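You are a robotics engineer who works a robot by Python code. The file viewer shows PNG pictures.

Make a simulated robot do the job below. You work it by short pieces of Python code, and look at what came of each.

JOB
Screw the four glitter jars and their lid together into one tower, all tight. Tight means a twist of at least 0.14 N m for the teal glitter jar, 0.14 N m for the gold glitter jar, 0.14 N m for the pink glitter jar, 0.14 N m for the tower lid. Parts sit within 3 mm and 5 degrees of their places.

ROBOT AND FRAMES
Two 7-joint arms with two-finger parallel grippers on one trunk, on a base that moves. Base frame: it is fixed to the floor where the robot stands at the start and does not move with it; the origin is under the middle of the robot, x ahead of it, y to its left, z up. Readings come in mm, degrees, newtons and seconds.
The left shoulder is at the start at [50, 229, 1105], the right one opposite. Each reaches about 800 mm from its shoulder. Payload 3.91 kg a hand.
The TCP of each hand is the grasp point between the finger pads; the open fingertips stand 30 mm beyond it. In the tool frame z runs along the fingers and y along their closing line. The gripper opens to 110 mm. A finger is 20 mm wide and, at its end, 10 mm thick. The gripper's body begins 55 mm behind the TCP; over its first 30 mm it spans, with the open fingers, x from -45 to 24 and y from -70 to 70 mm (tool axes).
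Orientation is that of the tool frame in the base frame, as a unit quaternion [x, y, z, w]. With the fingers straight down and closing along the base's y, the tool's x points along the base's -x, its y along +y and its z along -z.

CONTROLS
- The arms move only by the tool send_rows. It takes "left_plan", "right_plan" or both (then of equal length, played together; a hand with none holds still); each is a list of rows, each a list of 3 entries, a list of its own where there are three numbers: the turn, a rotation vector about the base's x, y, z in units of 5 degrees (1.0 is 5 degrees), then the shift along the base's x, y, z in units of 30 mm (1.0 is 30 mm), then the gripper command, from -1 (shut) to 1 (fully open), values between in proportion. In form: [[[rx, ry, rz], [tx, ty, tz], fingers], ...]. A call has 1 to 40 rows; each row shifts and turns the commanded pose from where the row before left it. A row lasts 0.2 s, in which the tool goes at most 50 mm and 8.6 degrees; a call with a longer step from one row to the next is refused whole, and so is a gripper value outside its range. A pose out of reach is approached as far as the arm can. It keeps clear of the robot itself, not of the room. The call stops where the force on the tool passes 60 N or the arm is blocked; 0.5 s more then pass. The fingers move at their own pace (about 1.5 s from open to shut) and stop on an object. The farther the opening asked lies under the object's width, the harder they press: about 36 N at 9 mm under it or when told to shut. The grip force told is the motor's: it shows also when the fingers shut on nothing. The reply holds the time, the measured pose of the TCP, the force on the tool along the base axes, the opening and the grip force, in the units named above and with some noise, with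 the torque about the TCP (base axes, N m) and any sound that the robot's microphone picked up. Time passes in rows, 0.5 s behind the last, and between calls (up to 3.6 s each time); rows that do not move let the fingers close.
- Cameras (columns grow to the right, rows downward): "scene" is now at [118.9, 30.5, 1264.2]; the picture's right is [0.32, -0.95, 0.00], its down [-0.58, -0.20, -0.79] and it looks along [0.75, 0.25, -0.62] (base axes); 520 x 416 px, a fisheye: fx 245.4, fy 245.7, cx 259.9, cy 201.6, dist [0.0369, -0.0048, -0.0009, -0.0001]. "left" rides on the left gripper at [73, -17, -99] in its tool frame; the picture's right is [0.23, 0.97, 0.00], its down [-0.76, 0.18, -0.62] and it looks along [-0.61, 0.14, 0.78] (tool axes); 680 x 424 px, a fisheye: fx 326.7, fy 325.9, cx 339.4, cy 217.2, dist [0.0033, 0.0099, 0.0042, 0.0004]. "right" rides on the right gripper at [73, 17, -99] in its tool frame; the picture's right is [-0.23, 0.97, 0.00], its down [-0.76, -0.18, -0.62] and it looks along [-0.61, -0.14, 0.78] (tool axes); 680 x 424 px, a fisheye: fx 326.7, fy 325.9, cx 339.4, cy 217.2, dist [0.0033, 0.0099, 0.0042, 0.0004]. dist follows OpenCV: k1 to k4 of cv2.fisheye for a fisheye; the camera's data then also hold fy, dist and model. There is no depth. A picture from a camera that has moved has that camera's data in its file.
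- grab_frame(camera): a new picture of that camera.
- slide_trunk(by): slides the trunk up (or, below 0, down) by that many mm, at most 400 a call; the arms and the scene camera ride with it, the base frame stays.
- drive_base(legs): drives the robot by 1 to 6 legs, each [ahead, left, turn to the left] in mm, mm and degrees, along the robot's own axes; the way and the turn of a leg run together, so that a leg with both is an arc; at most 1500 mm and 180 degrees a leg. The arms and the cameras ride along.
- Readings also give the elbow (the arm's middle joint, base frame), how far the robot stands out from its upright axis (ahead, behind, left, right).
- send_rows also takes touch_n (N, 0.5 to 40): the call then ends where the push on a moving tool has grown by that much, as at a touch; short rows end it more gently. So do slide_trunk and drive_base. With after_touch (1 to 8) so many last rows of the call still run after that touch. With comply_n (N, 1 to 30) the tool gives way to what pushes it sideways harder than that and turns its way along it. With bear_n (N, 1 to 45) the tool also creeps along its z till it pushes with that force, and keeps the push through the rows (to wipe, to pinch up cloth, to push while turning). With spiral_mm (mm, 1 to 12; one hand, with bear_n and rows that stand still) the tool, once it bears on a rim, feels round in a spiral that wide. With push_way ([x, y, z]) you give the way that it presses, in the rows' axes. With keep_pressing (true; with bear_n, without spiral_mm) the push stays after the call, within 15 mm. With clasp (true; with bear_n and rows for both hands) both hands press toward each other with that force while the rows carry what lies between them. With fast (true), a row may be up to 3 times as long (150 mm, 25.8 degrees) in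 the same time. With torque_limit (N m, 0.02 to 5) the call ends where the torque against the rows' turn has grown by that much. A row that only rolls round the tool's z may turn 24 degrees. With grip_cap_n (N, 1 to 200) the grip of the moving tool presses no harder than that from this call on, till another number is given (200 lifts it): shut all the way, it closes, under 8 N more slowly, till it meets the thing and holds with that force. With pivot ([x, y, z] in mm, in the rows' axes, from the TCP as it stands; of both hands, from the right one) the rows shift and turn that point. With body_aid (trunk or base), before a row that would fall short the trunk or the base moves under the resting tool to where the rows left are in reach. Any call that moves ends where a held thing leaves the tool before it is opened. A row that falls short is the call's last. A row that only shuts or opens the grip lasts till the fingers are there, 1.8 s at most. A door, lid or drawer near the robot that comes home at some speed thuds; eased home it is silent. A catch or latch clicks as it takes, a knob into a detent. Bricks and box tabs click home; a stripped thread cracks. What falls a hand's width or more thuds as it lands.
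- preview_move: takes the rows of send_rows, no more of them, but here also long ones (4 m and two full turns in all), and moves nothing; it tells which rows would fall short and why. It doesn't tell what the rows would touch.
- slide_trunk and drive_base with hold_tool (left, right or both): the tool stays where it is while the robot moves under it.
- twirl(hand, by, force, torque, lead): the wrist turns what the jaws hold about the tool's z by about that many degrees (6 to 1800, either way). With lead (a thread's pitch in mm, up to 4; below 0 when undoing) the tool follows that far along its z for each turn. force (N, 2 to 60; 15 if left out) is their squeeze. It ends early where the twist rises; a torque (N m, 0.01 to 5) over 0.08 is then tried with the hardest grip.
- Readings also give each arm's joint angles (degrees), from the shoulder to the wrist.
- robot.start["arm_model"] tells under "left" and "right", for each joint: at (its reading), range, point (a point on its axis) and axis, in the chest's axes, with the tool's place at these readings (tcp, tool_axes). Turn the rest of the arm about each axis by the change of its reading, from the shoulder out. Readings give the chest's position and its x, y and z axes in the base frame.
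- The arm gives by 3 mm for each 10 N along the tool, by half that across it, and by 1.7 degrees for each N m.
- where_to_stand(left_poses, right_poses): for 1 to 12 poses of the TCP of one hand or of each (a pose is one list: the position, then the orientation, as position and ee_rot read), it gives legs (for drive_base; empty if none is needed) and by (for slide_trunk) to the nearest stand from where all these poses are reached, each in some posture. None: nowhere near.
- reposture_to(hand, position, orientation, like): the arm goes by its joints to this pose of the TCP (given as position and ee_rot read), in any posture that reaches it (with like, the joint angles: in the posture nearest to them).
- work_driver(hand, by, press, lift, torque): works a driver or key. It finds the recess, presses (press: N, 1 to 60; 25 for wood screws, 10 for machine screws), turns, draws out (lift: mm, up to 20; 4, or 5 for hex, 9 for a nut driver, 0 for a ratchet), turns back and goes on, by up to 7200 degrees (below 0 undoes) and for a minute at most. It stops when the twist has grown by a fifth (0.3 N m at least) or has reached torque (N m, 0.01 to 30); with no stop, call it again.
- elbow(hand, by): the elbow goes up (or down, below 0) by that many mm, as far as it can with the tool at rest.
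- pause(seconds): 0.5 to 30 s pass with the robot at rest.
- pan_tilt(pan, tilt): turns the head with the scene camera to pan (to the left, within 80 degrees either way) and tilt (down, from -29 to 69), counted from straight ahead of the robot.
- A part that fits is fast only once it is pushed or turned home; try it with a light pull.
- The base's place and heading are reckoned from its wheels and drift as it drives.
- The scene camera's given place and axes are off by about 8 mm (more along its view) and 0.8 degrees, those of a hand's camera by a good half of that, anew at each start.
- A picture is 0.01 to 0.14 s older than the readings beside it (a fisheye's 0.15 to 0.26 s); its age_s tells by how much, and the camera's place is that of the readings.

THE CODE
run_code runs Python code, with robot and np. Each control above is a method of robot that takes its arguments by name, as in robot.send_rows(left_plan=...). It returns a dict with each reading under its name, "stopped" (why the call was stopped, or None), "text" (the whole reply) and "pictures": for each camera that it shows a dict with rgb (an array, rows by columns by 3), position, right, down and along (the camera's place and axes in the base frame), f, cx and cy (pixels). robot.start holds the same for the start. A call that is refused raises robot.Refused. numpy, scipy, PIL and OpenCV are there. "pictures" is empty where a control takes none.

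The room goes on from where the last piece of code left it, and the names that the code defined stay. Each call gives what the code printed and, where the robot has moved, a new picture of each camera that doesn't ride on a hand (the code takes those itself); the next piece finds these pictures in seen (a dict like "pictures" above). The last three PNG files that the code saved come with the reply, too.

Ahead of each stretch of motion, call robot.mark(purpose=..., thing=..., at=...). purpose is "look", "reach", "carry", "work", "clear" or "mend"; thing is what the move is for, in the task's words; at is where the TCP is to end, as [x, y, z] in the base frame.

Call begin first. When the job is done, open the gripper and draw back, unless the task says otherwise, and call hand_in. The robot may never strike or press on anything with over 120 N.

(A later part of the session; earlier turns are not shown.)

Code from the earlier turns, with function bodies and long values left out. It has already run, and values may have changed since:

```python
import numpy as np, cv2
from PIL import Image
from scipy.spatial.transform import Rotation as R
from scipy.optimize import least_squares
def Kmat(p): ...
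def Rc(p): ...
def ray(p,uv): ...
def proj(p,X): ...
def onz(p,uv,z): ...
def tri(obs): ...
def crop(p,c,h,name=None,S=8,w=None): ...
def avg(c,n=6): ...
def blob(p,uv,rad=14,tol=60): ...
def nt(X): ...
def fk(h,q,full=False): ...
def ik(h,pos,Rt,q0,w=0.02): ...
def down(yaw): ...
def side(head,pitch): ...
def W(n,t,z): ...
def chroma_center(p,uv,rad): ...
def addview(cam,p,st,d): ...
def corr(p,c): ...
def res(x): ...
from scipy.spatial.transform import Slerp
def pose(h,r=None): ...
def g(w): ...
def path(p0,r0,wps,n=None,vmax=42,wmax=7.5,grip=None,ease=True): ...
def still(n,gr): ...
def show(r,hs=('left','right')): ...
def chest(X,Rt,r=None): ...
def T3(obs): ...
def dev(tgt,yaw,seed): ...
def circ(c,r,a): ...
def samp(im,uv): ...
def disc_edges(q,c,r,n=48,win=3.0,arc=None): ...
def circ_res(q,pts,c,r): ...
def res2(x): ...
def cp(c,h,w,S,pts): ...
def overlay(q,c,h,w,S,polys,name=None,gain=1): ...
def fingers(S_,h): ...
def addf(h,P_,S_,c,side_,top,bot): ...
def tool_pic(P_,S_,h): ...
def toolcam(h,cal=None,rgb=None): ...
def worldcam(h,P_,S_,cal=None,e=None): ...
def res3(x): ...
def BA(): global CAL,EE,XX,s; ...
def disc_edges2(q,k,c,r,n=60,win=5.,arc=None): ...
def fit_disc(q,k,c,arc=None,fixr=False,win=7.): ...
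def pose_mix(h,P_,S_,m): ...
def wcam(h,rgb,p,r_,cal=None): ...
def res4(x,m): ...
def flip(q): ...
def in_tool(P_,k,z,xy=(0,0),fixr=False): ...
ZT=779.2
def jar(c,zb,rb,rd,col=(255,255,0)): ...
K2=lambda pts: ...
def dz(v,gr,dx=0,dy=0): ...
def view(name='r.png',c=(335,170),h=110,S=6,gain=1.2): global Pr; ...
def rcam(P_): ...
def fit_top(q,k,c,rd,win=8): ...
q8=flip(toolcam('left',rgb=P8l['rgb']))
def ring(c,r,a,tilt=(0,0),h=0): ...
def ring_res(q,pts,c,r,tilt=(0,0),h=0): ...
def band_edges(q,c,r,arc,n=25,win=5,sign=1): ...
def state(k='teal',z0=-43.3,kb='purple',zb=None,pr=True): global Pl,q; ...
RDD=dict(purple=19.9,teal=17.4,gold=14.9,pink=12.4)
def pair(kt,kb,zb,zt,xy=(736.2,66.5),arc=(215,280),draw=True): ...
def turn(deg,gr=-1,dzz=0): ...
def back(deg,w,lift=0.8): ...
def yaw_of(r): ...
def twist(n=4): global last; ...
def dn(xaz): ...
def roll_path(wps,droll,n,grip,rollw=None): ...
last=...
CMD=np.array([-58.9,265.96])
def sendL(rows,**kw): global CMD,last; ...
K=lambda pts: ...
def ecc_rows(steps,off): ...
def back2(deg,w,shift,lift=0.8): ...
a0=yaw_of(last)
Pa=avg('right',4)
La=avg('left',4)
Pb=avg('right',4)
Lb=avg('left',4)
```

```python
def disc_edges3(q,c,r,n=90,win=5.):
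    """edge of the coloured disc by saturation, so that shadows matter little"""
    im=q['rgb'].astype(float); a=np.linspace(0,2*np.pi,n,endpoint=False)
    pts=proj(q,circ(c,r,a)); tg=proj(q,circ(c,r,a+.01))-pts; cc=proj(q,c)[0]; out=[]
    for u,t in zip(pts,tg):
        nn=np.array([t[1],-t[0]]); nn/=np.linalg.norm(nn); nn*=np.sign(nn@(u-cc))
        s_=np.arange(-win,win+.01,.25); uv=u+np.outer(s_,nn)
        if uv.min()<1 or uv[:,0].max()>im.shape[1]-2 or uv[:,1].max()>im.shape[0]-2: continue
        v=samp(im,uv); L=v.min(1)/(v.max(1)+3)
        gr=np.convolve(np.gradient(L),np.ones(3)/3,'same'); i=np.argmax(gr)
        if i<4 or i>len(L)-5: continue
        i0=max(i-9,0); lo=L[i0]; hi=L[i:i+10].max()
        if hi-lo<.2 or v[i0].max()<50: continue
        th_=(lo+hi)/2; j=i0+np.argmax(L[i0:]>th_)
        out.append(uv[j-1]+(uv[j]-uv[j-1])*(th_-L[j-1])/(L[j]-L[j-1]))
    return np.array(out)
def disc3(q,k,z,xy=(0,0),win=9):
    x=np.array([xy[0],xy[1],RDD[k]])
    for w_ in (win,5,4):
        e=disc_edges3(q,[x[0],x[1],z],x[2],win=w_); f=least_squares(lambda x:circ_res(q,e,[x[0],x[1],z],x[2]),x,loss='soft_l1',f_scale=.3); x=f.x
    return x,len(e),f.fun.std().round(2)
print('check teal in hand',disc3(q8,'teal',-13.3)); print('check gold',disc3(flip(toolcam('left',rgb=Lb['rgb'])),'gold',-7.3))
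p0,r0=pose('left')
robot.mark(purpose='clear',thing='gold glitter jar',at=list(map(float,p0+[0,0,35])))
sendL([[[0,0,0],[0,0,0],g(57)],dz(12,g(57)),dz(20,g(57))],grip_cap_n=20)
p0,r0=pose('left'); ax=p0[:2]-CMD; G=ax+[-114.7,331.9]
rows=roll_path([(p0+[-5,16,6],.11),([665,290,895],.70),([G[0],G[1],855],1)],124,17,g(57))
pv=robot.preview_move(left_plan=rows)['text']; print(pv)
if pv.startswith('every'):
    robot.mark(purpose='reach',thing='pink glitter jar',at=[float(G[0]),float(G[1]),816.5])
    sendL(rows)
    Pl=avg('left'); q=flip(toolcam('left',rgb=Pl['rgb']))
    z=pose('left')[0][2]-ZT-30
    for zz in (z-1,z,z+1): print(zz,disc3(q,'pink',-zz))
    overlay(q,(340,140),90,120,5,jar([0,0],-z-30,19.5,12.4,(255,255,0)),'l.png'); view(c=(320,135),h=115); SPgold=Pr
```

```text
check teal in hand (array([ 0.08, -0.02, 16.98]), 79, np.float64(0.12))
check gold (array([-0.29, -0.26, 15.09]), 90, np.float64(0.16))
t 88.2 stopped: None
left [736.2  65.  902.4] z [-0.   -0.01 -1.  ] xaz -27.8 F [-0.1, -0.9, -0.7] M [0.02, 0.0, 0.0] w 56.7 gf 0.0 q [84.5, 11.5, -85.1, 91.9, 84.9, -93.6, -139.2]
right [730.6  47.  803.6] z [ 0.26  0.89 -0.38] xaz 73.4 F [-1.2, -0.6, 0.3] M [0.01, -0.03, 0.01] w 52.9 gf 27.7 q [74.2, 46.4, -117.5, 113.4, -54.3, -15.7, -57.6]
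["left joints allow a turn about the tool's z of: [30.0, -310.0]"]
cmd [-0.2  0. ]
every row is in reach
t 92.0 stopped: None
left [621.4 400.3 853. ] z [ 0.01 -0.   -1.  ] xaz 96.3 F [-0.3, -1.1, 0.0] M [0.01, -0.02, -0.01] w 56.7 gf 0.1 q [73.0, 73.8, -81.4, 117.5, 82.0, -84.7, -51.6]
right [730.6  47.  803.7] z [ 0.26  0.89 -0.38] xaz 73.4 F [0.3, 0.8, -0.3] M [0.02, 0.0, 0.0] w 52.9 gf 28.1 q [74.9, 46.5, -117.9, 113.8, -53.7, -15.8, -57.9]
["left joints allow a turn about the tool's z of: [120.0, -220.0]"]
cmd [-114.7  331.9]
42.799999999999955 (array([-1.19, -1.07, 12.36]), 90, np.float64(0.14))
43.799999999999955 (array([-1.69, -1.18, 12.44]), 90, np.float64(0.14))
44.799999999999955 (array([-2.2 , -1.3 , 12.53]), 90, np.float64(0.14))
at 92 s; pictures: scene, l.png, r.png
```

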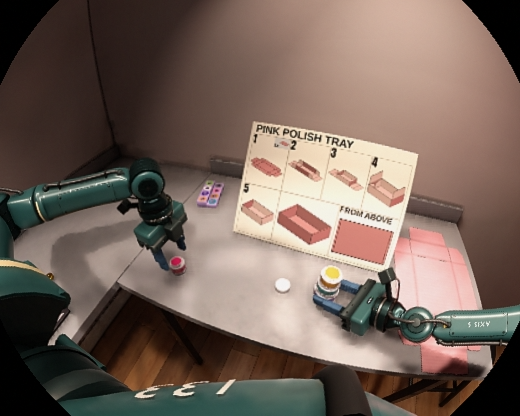

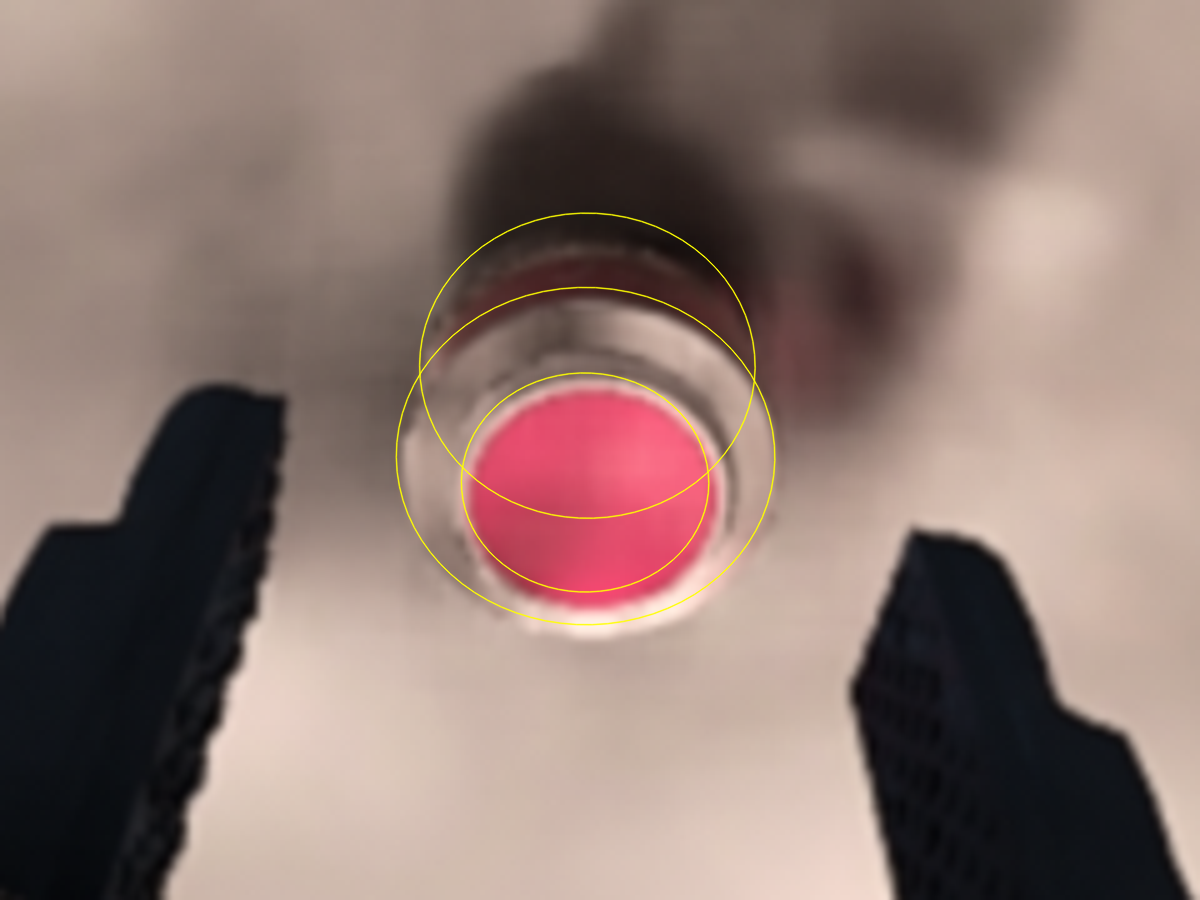

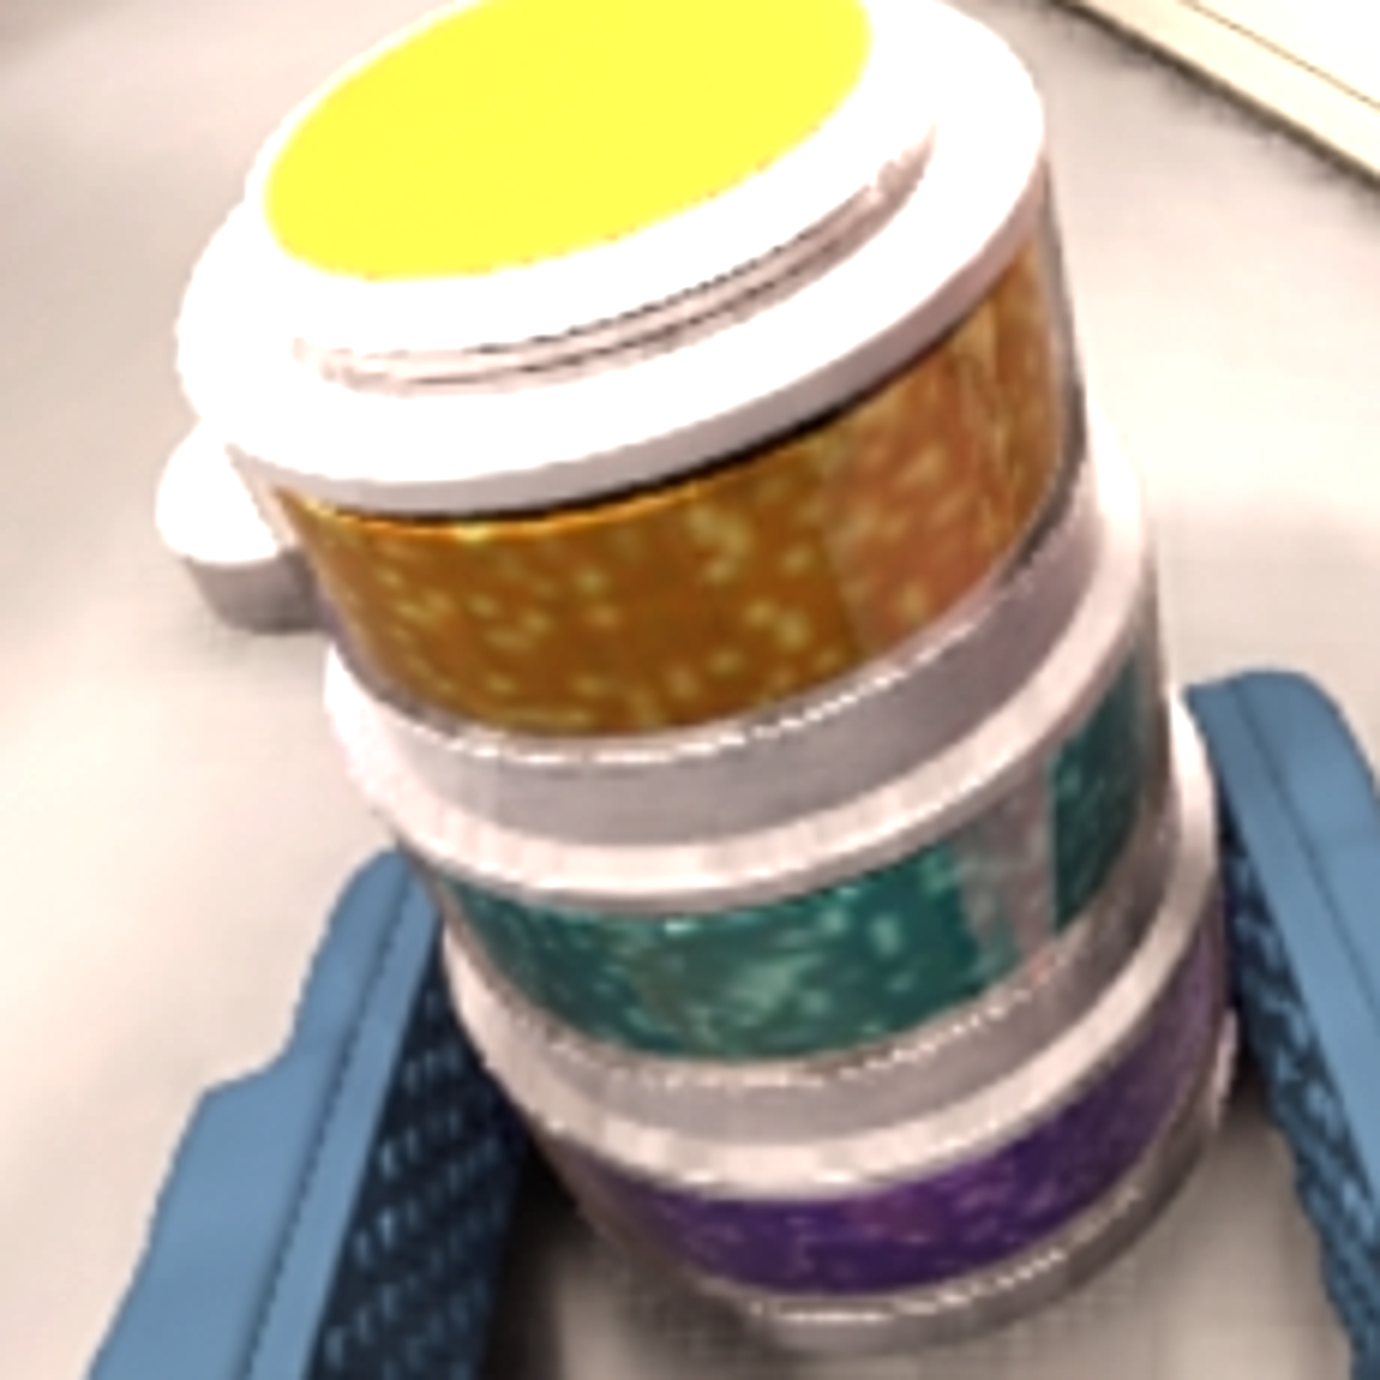

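```python
p0,r0=pose('left'); print(np.degrees(r0.as_matrix()[:2,2])); d=r0.apply([-1.75,1.2,44.])+[0,0,7.5]
robot.mark(purpose='reach',thing='pink glitter jar',at=list(map(float,p0+d)))
rt=Slerp([0,1],R.concatenate([r0,dn(yaw_of(last))]))(0.7)
sendL(path(p0,r0,[(p0+d,rt)],n=4,grip=g(51)))
Pl=avg('left'); q=flip(toolcam('left',rgb=Pl['rgb']))
out=[disc3(q,'pink',-zz) for zz in (6.5,7.5,8.5)]
for o in out: print(o)
overlay(q,(340,185),90,120,5,jar([0,0],-37.5,19.5,12.4,(255,255,0)),'l.png',gain=1.4)
```

```text
[ 0.66 -0.13]
t 93.1 stopped: None
left [624.6 397.5 818.3] z [-0.  0. -1.] xaz 96.2 F [0.0, -0.3, -0.3] M [-0.01, -0.01, 0.01] w 50.6 gf 0.1 q [67.5, 71.3, -82.9, 114.9, 77.4, -80.3, -51.1]
right [730.4  47.1 803.6] z [ 0.26  0.89 -0.38] xaz 73.4 F [0.2, 0.5, -0.1] M [0.06, -0.02, -0.02] w 52.9 gf 27.5 q [72.9, 46.3, -116.8, 112.7, -55.6, -15.4, -57.1]
["left joints allow a turn about the tool's z of: [120.0, -220.0]"]
cmd [-112.81  330.2 ]
(array([ 3.7 ,  0.35, 11.96]), 90, np.float64(0.13))
(array([ 3.08,  0.21, 12.07]), 90, np.float64(0.13))
(array([ 2.45,  0.07, 12.18]), 90, np.float64(0.13))
at 93 s; pictures: scene, l.png
```

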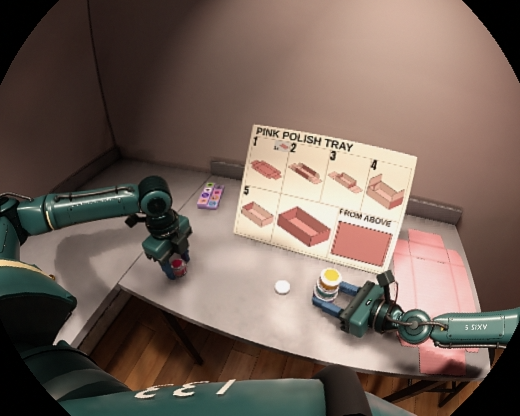

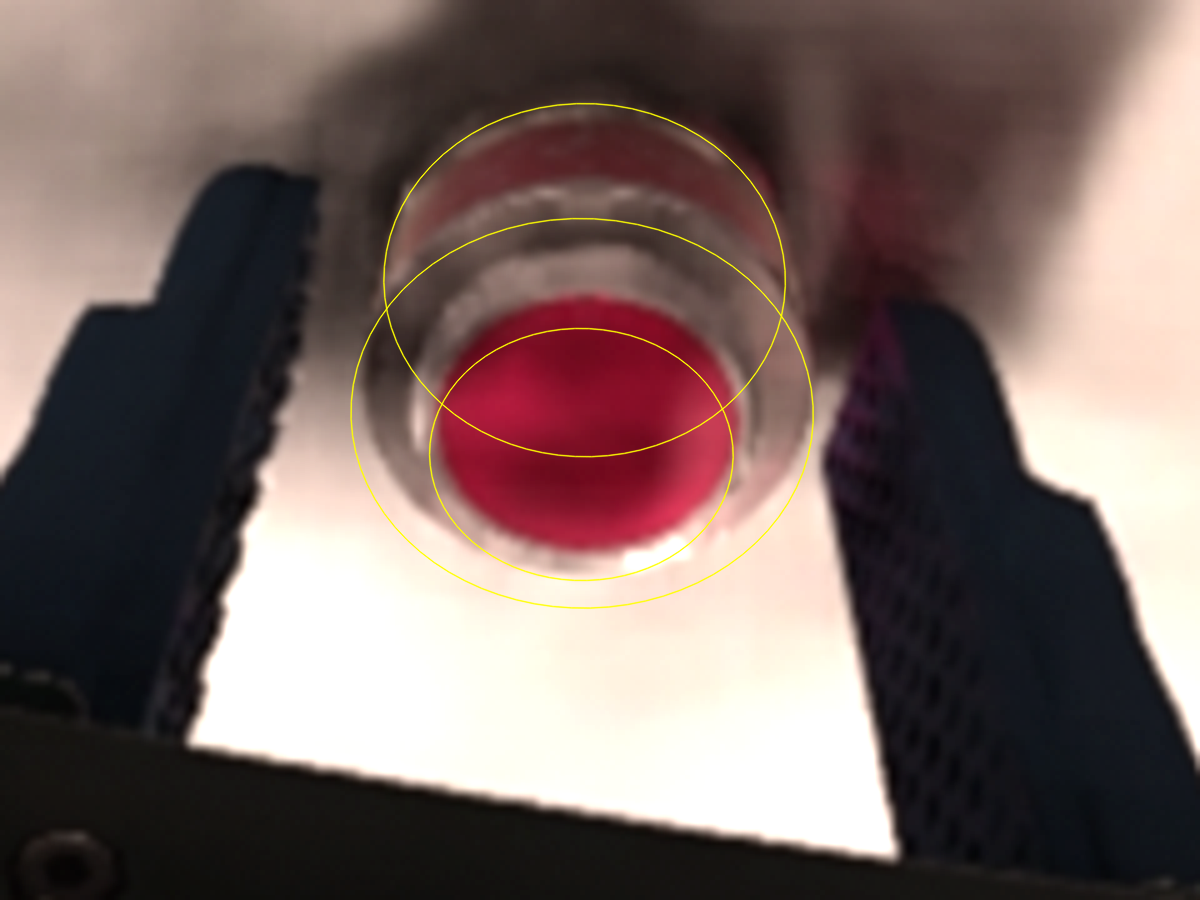

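```python
d=pose('left')[1].apply([1.4,0,0.3])
sendL([[[0,0,0],list(map(float,d/30)),g(47)],[[0,0,0],[0,0,0],-1]]+still(1,-1),grip_cap_n=20)
Pl=avg('left'); q=flip(toolcam('left',rgb=Pl['rgb']))
for zz in (6.5,7.5,8.5): print(disc3(q,'pink',-zz))
print(pose_mix('left',Pl,last,1)[0])
overlay(q,(340,185),90,120,5,jar([0,0],-37.5,19.5,12.4,(255,255,0)),'l.png',gain=1.4)
```

```text
t 94.4 stopped: None
left [623.8 398.7 816.7] z [-0.  0. -1.] xaz 96.2 F [0.0, 0.0, 0.7] M [0.02, 0.0, 0.02] w 37.7 gf 20.9 q [67.4, 71.6, -82.9, 114.7, 77.4, -80.0, -51.5]
right [730.6  47.  803.6] z [ 0.26  0.89 -0.38] xaz 73.4 F [0.1, 0.0, -0.9] M [0.04, 0.01, 0.03] w 52.9 gf 27.5 q [72.9, 46.3, -116.8, 112.7, -55.6, -15.5, -57.1]
["left joints allow a turn about the tool's z of: [120.0, -220.0]"]
cmd [-112.96  331.59]
(array([-0.86,  0.04, 12.44]), 90, np.float64(0.13))
(array([-1.52, -0.1 , 12.56]), 90, np.float64(0.13))
(array([-2.19, -0.24, 12.67]), 90, np.float64(0.13))
[623.77 398.32 815.78]
at 94 s; pictures: scene, l.png
```

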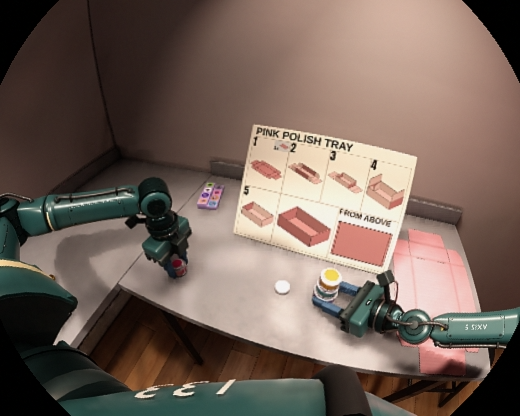

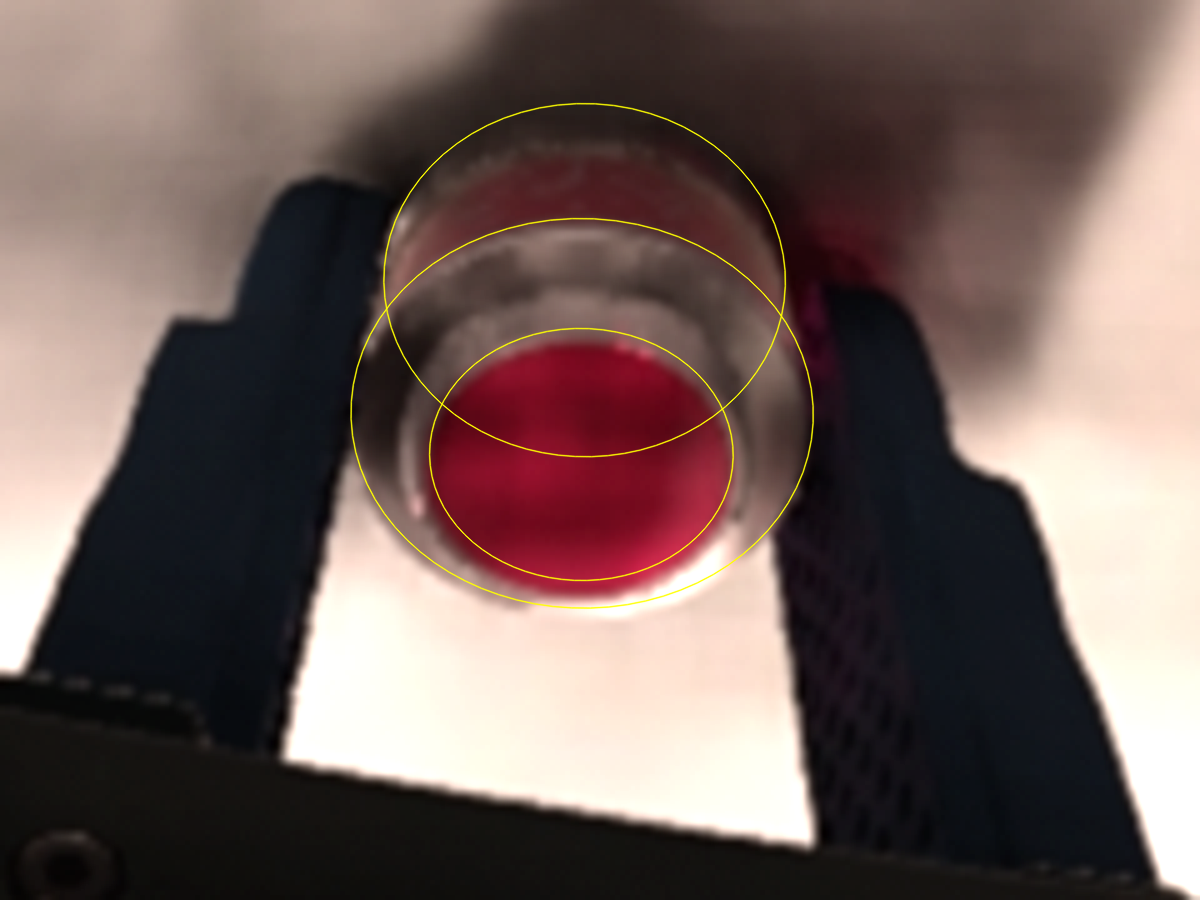

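```python
p0,r0=pose('left'); e=p0[:2]-CMD+[-1.0,-.7]
rows=roll_path([(p0+[4,-12,34],.14),([e[0]-20,e[1]+66,922],.74),([e[0],e[1],905],1)],124,18,-1)+still(2,-1)
pv=robot.preview_move(left_plan=rows)['text']; print(pv)
if pv.startswith('every'):
    robot.mark(purpose='carry',thing='pink glitter jar',at=[736.,66.,898.5])
    sendL(rows)
    zb=832.0-pose('left')[0][2]
    x,y=state('pink',-37,'gold',zb)
    for zz in (6,7,8): print(disc3(q,'pink',-zz))
    overlay(q,(340,165),90,100,6,jar([-1.1,0],-36.9,19.5,12.4,(255,0,0))+jar(y,zb,22,14.9),'l.png',gain=1.1); view(c=(305,105),h=110,S=6)
```

```text
every row is in reach
t 98.5 stopped: None
left [734.1  66.2 906.1] z [ 0.  0. -1.] xaz -139.9 F [0.6, -0.4, 0.1] M [0.01, 0.05, -0.01] w 37.7 gf 20.7 q [79.7, 10.6, -79.5, 91.8, 79.9, -98.8, 108.1]
right [730.5  47.  803.6] z [ 0.26  0.89 -0.38] xaz 73.4 F [0.7, 1.4, -0.3] M [0.02, 0.02, -0.03] w 52.9 gf 27.5 q [73.3, 46.3, -117.0, 112.9, -55.2, -15.5, -57.3]
["left joints allow a turn about the tool's z of: [280.0, -70.0]"]
cmd [-1.  -0.7]
pink bottom xyz, tilt [ -1.23   0.03 -36.95   0.23   0.2 ] 84 25 0.23
gold xy [-1.27  0.11] for bottom z -74.1 25 0.11
(array([-0.52,  0.07, 12.28]), 90, np.float64(0.1))
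(array([-1.19, -0.06, 12.39]), 90, np.float64(0.1))
(array([-1.86, -0.2 , 12.5 ]), 90, np.float64(0.1))
at 99 s; pictures: scene, l.png, r.png
```

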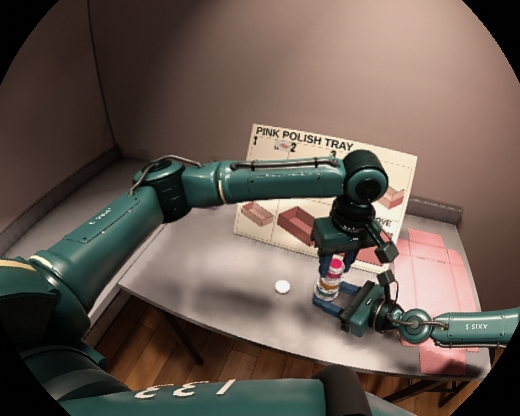

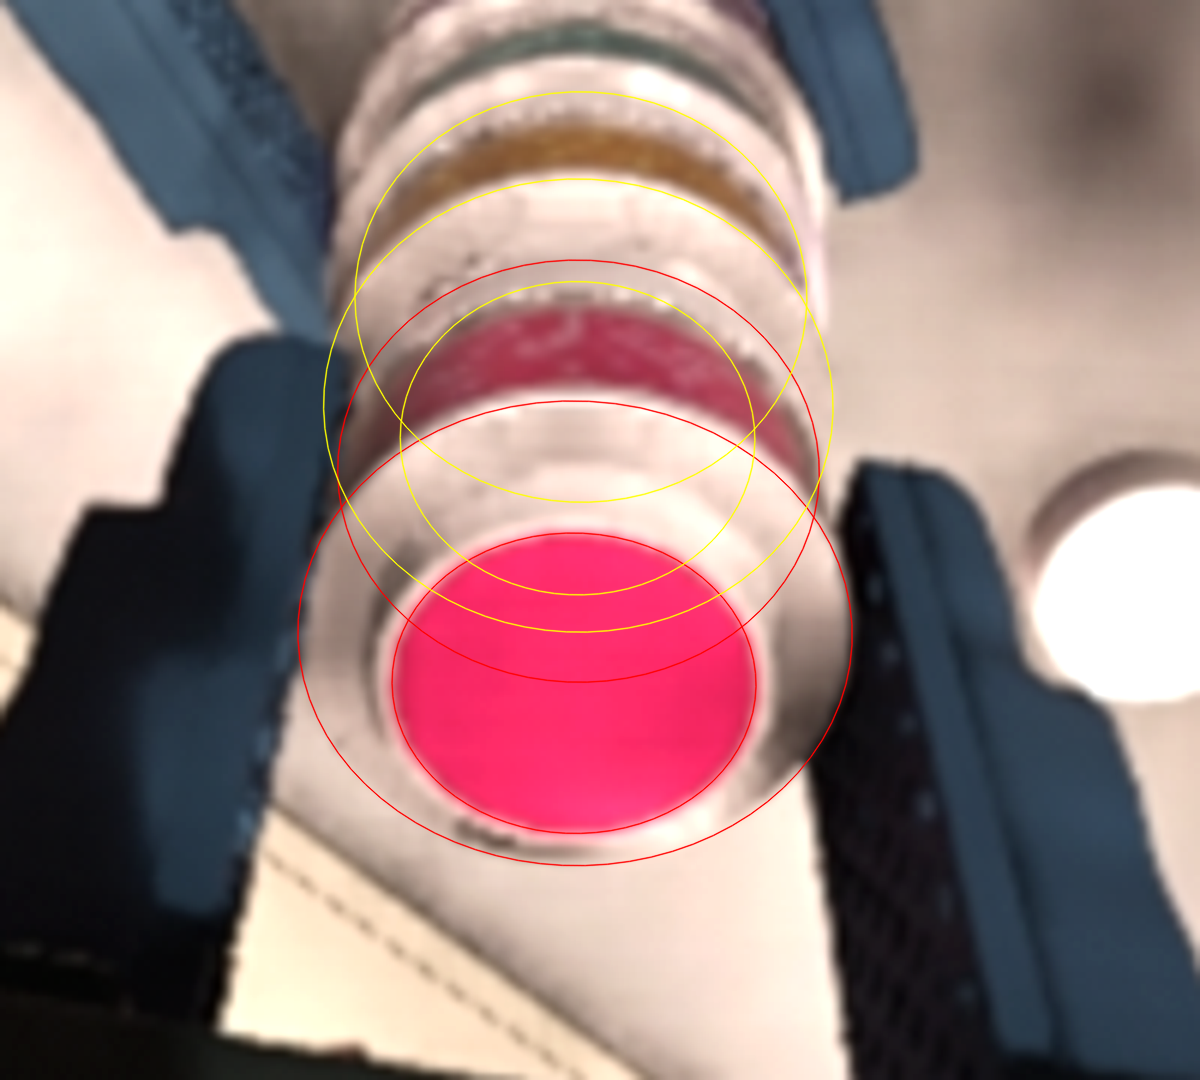

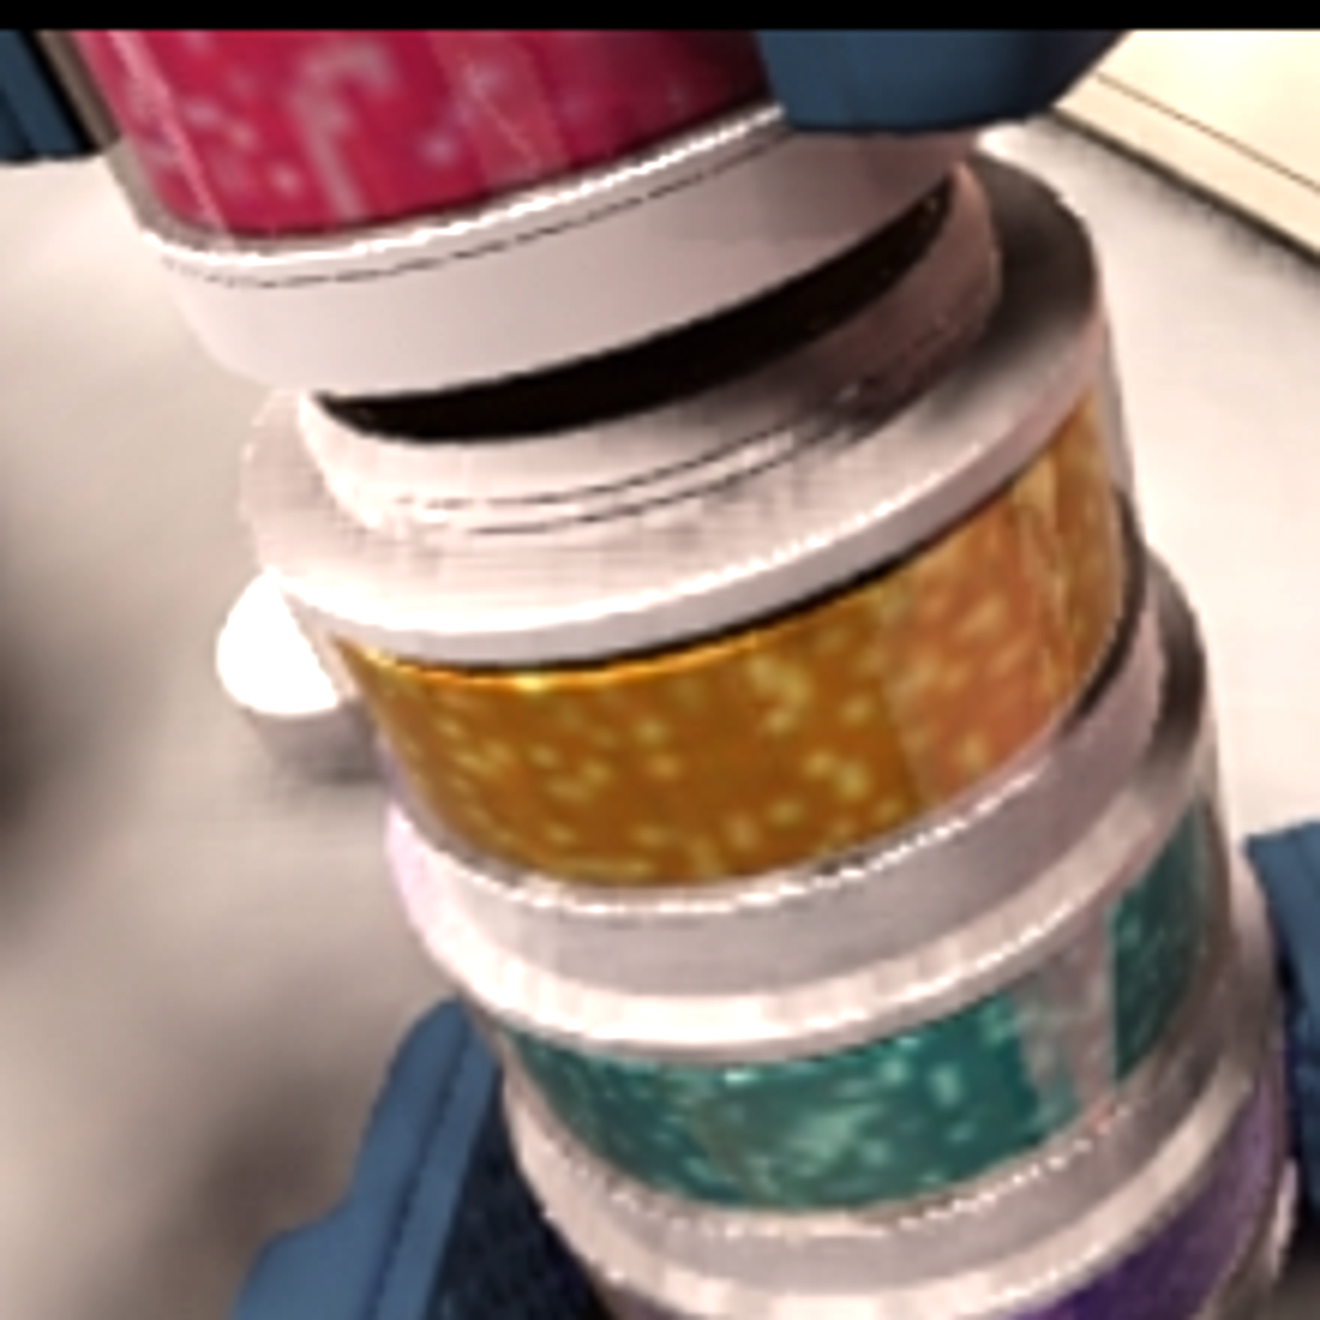

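```python
sendL([dz(-2.2,-1),dz(-2.0,-1)])
sendL([dz(-1.0,-1),dz(-.6,-1)]+still(4,-1),bear_n=5)
zb=832.0-pose('left')[0][2]
x,y=state('pink',-37,'gold',zb); view(c=(305,110),h=110,S=6)
```

```text
t 99.2 stopped: None
left [734.6  65.8 900.8] z [ 0.  0. -1.] xaz -140.1 F [-0.3, -0.5, 0.2] M [0.01, -0.03, -0.04] w 37.7 gf 20.9 q [79.3, 10.5, -79.8, 91.6, 79.5, -98.5, 107.9]
right [730.5  47.  803.6] z [ 0.26  0.89 -0.38] xaz 73.4 F [-0.4, 1.3, 0.1] M [0.01, 0.02, 0.01] w 52.9 gf 27.7 q [73.3, 46.3, -117.0, 112.9, -55.2, -15.5, -57.3]
["left joints allow a turn about the tool's z of: [280.0, -70.0]"]
cmd [-1.  -0.7]
t 100.6 stopped: None
left [735.9  65.6 898.4] z [ 0.  0. -1.] xaz -140.1 F [-1.8, 0.4, 4.9] M [0.0, 0.05, -0.01] w 37.7 gf 21.3 q [79.0, 10.5, -79.9, 91.6, 79.2, -98.3, 107.8]
right [730.6  47.  803.5] z [ 0.26  0.89 -0.37] xaz 73.3 F [0.6, -0.4, -0.3] M [0.03, -0.03, -0.04] w 52.9 gf 27.2 q [73.1, 46.4, -116.8, 112.8, -55.5, -15.5, -57.2]
["left joints allow a turn about the tool's z of: [280.0, -70.0]"]
cmd [-1.  -0.7]
pink bottom xyz, tilt [ -1.19  -0.03 -36.91   0.11   0.16] 75 25 0.25
gold xy [-1.1  -0.02] for bottom z -66.4 25 0.08
at 101 s; pictures: scene, r.png
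```

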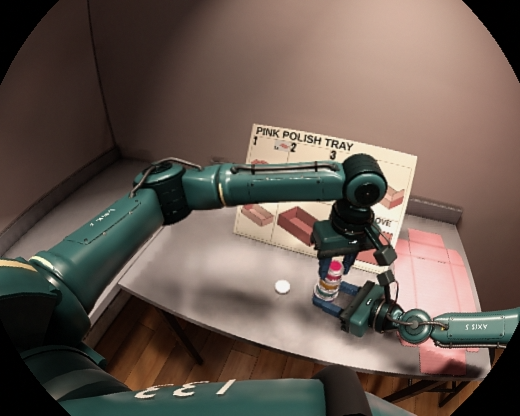

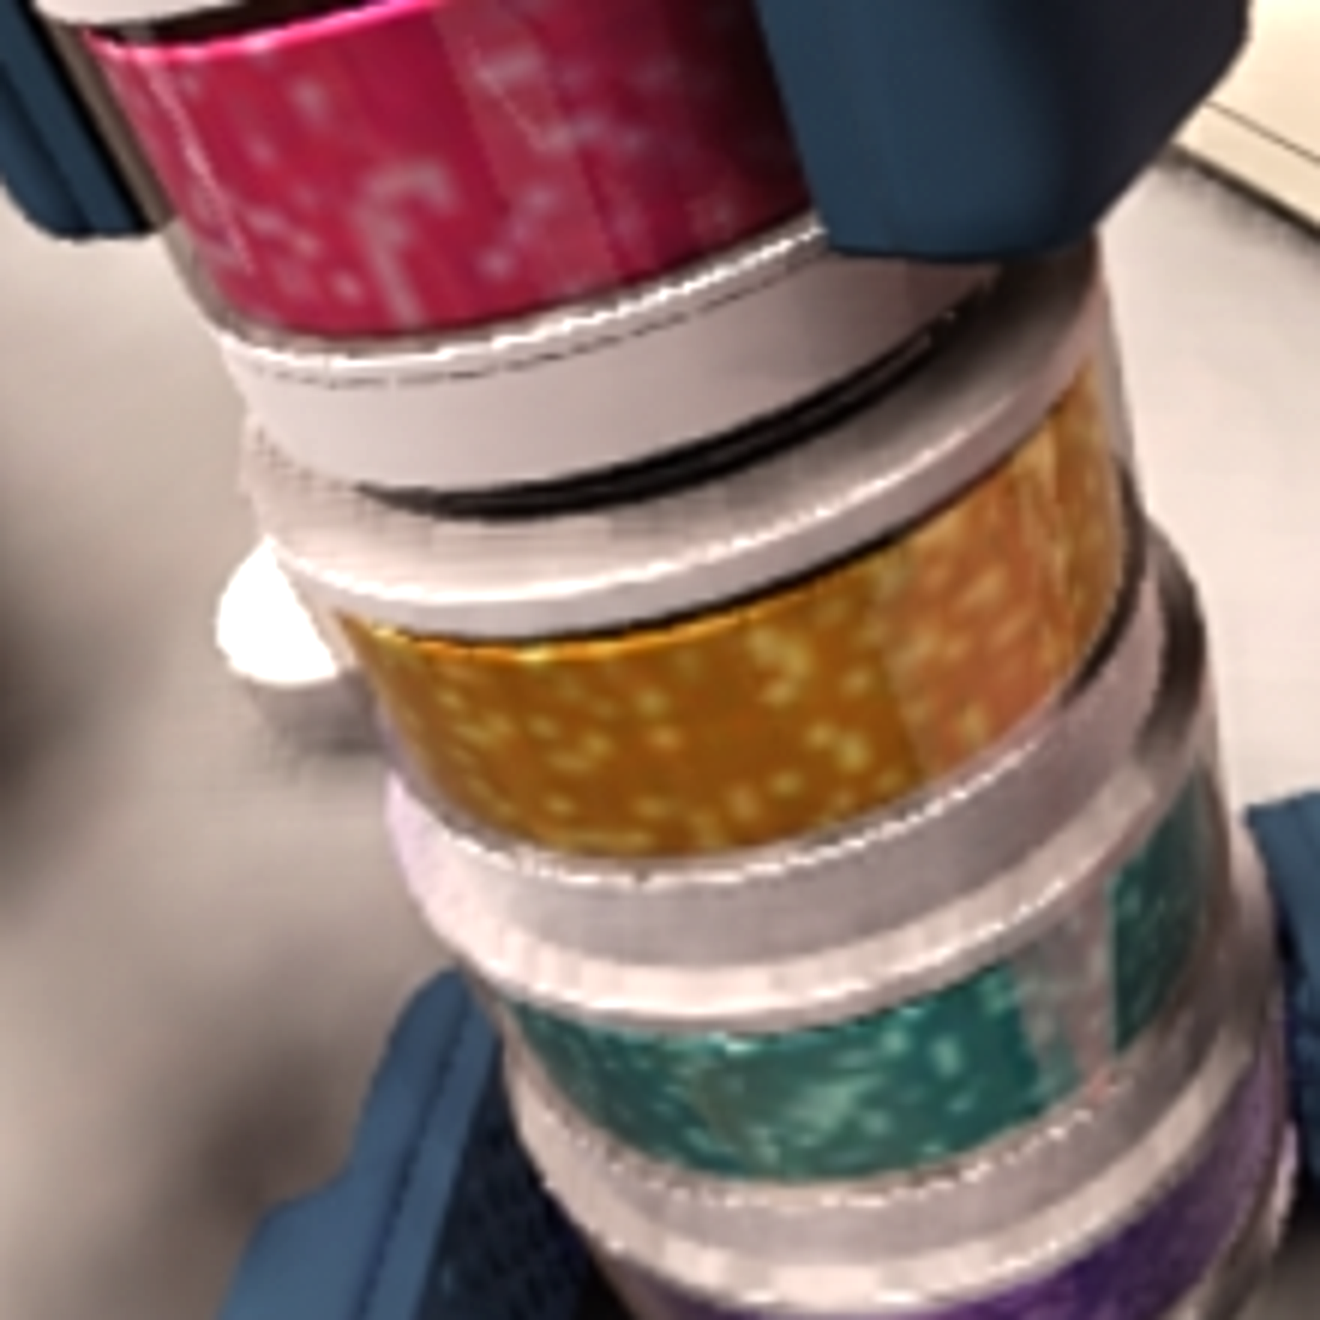

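```python
robot.mark(purpose='work',thing='pink glitter jar',at=[736.,66.,895.])
sendL(ecc_rows([4]+[8.5]*31+[4.5],[-0.9,-0.75]),bear_n=4,torque_limit=0.12)
view(name='a.png',c=(305,110),h=110,S=4)
if last['stopped'] is None:
    sendL(back2(280,48,np.array([-.3,0])-CMD),grip_cap_n=18)
    zb=832.0-pose('left')[0][2]
    x,y=state('pink',-37,'gold',zb); view(c=(305,110),h=110,S=6)
```

```text
t 107.7 stopped: None
left [737.   66.3 897.7] z [ 0. -0. -1.] xaz -51.8 F [-0.9, 0.0, 3.7] M [0.01, -0.02, 0.02] w 37.7 gf 20.9 q [83.6, 11.2, -85.7, 91.3, 83.9, -93.0, -163.7]
right [730.5  47.1 803.6] z [ 0.26  0.89 -0.37] xaz 73.6 F [-0.2, 1.0, -0.1] M [0.01, -0.03, -0.01] w 52.9 gf 28.0 q [73.3, 46.3, -117.1, 112.9, -55.1, -15.6, -57.4]
["left joints allow a turn about the tool's z of: [0.0, -340.0]"]
cmd [ 0.62 -0.88]
t 112.3 stopped: None
left [735.8  64.9 896.2] z [-0.   -0.01 -1.  ] xaz -131.7 F [-0.1, -0.4, 0.1] M [0.04, -0.02, -0.02] w 37.8 gf 17.0 q [75.1, 10.0, -76.0, 91.5, 75.5, -101.2, 115.0]
right [730.6  47.  803.6] z [ 0.26  0.89 -0.38] xaz 73.4 F [0.5, -0.6, 0.1] M [0.0, 0.0, 0.0] w 52.9 gf 27.4 q [73.0, 46.3, -116.8, 112.7, -55.5, -15.5, -57.2]
["left joints allow a turn about the tool's z of: [280.0, -60.0]"]
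cmd [-0.3  0. ]
pink bottom xyz, tilt [ -1.09   0.19 -35.83   0.57   0.42] 74 25 0.29
gold xy [-1.18 -0.06] for bottom z -64.2 25 0.21
at 112 s; pictures: scene, a.png, r.png
```

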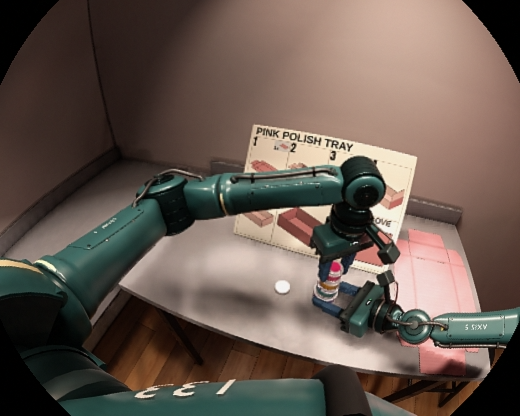

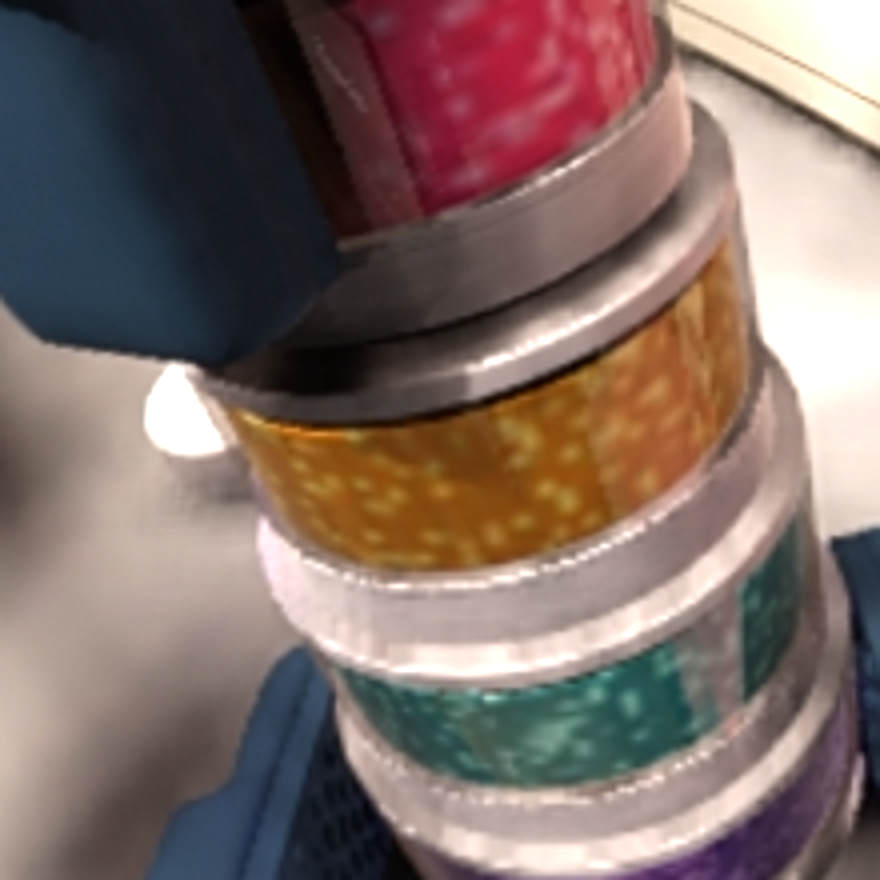

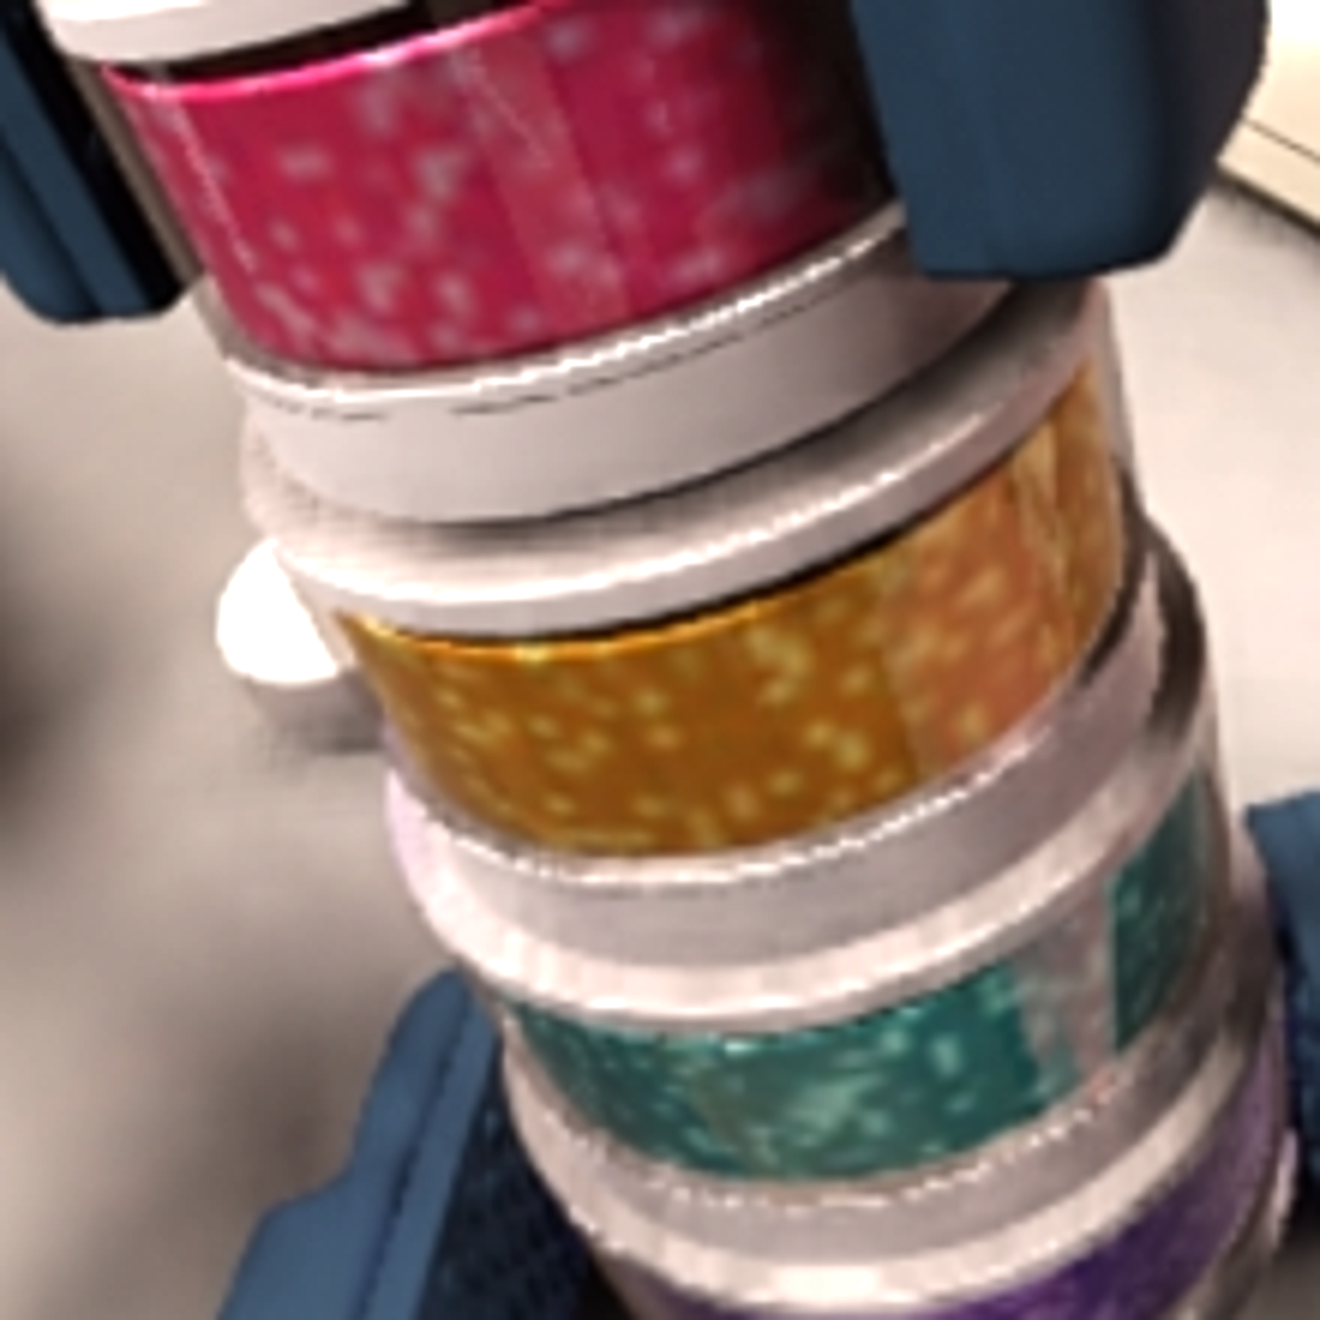

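```python
a0=yaw_of(last)
sendL(ecc_rows([4]+[8.5]*27+[7.5,6,5,4,3,2],[-0.6,-0.7]),bear_n=3,torque_limit=0.28)
print('turned',(a0-yaw_of(last))%360)
twist(3); view(c=(305,110),h=110,S=6)
```

```text
t 119.9 stopped: None
left [737.1  65.  893.1] z [ 0. -0. -1.] xaz -32.5 F [0.7, 0.0, 2.9] M [0.03, -0.02, 0.2] w 37.8 gf 17.3 q [82.3, 11.2, -84.9, 91.2, 82.5, -93.6, -144.5]
right [730.5  47.  803.6] z [ 0.26  0.89 -0.38] xaz 73.5 F [-1.9, 0.6, 0.0] M [-0.02, -0.03, -0.21] w 52.9 gf 27.1 q [73.2, 46.1, -117.3, 112.8, -54.9, -16.1, -57.6]
["left joints allow a turn about the tool's z of: [20.0, -320.0]"]
cmd [1.09 0.22]
turned 260.7822583217056
left Mz [0.2  0.22 0.22] mean 0.213 right [0.19 0.21 0.22] mean 0.206 F [ 0.1  -1.07  2.83] Mxy [0.02 0.  ]
at 121 s; pictures: scene, r.png
```

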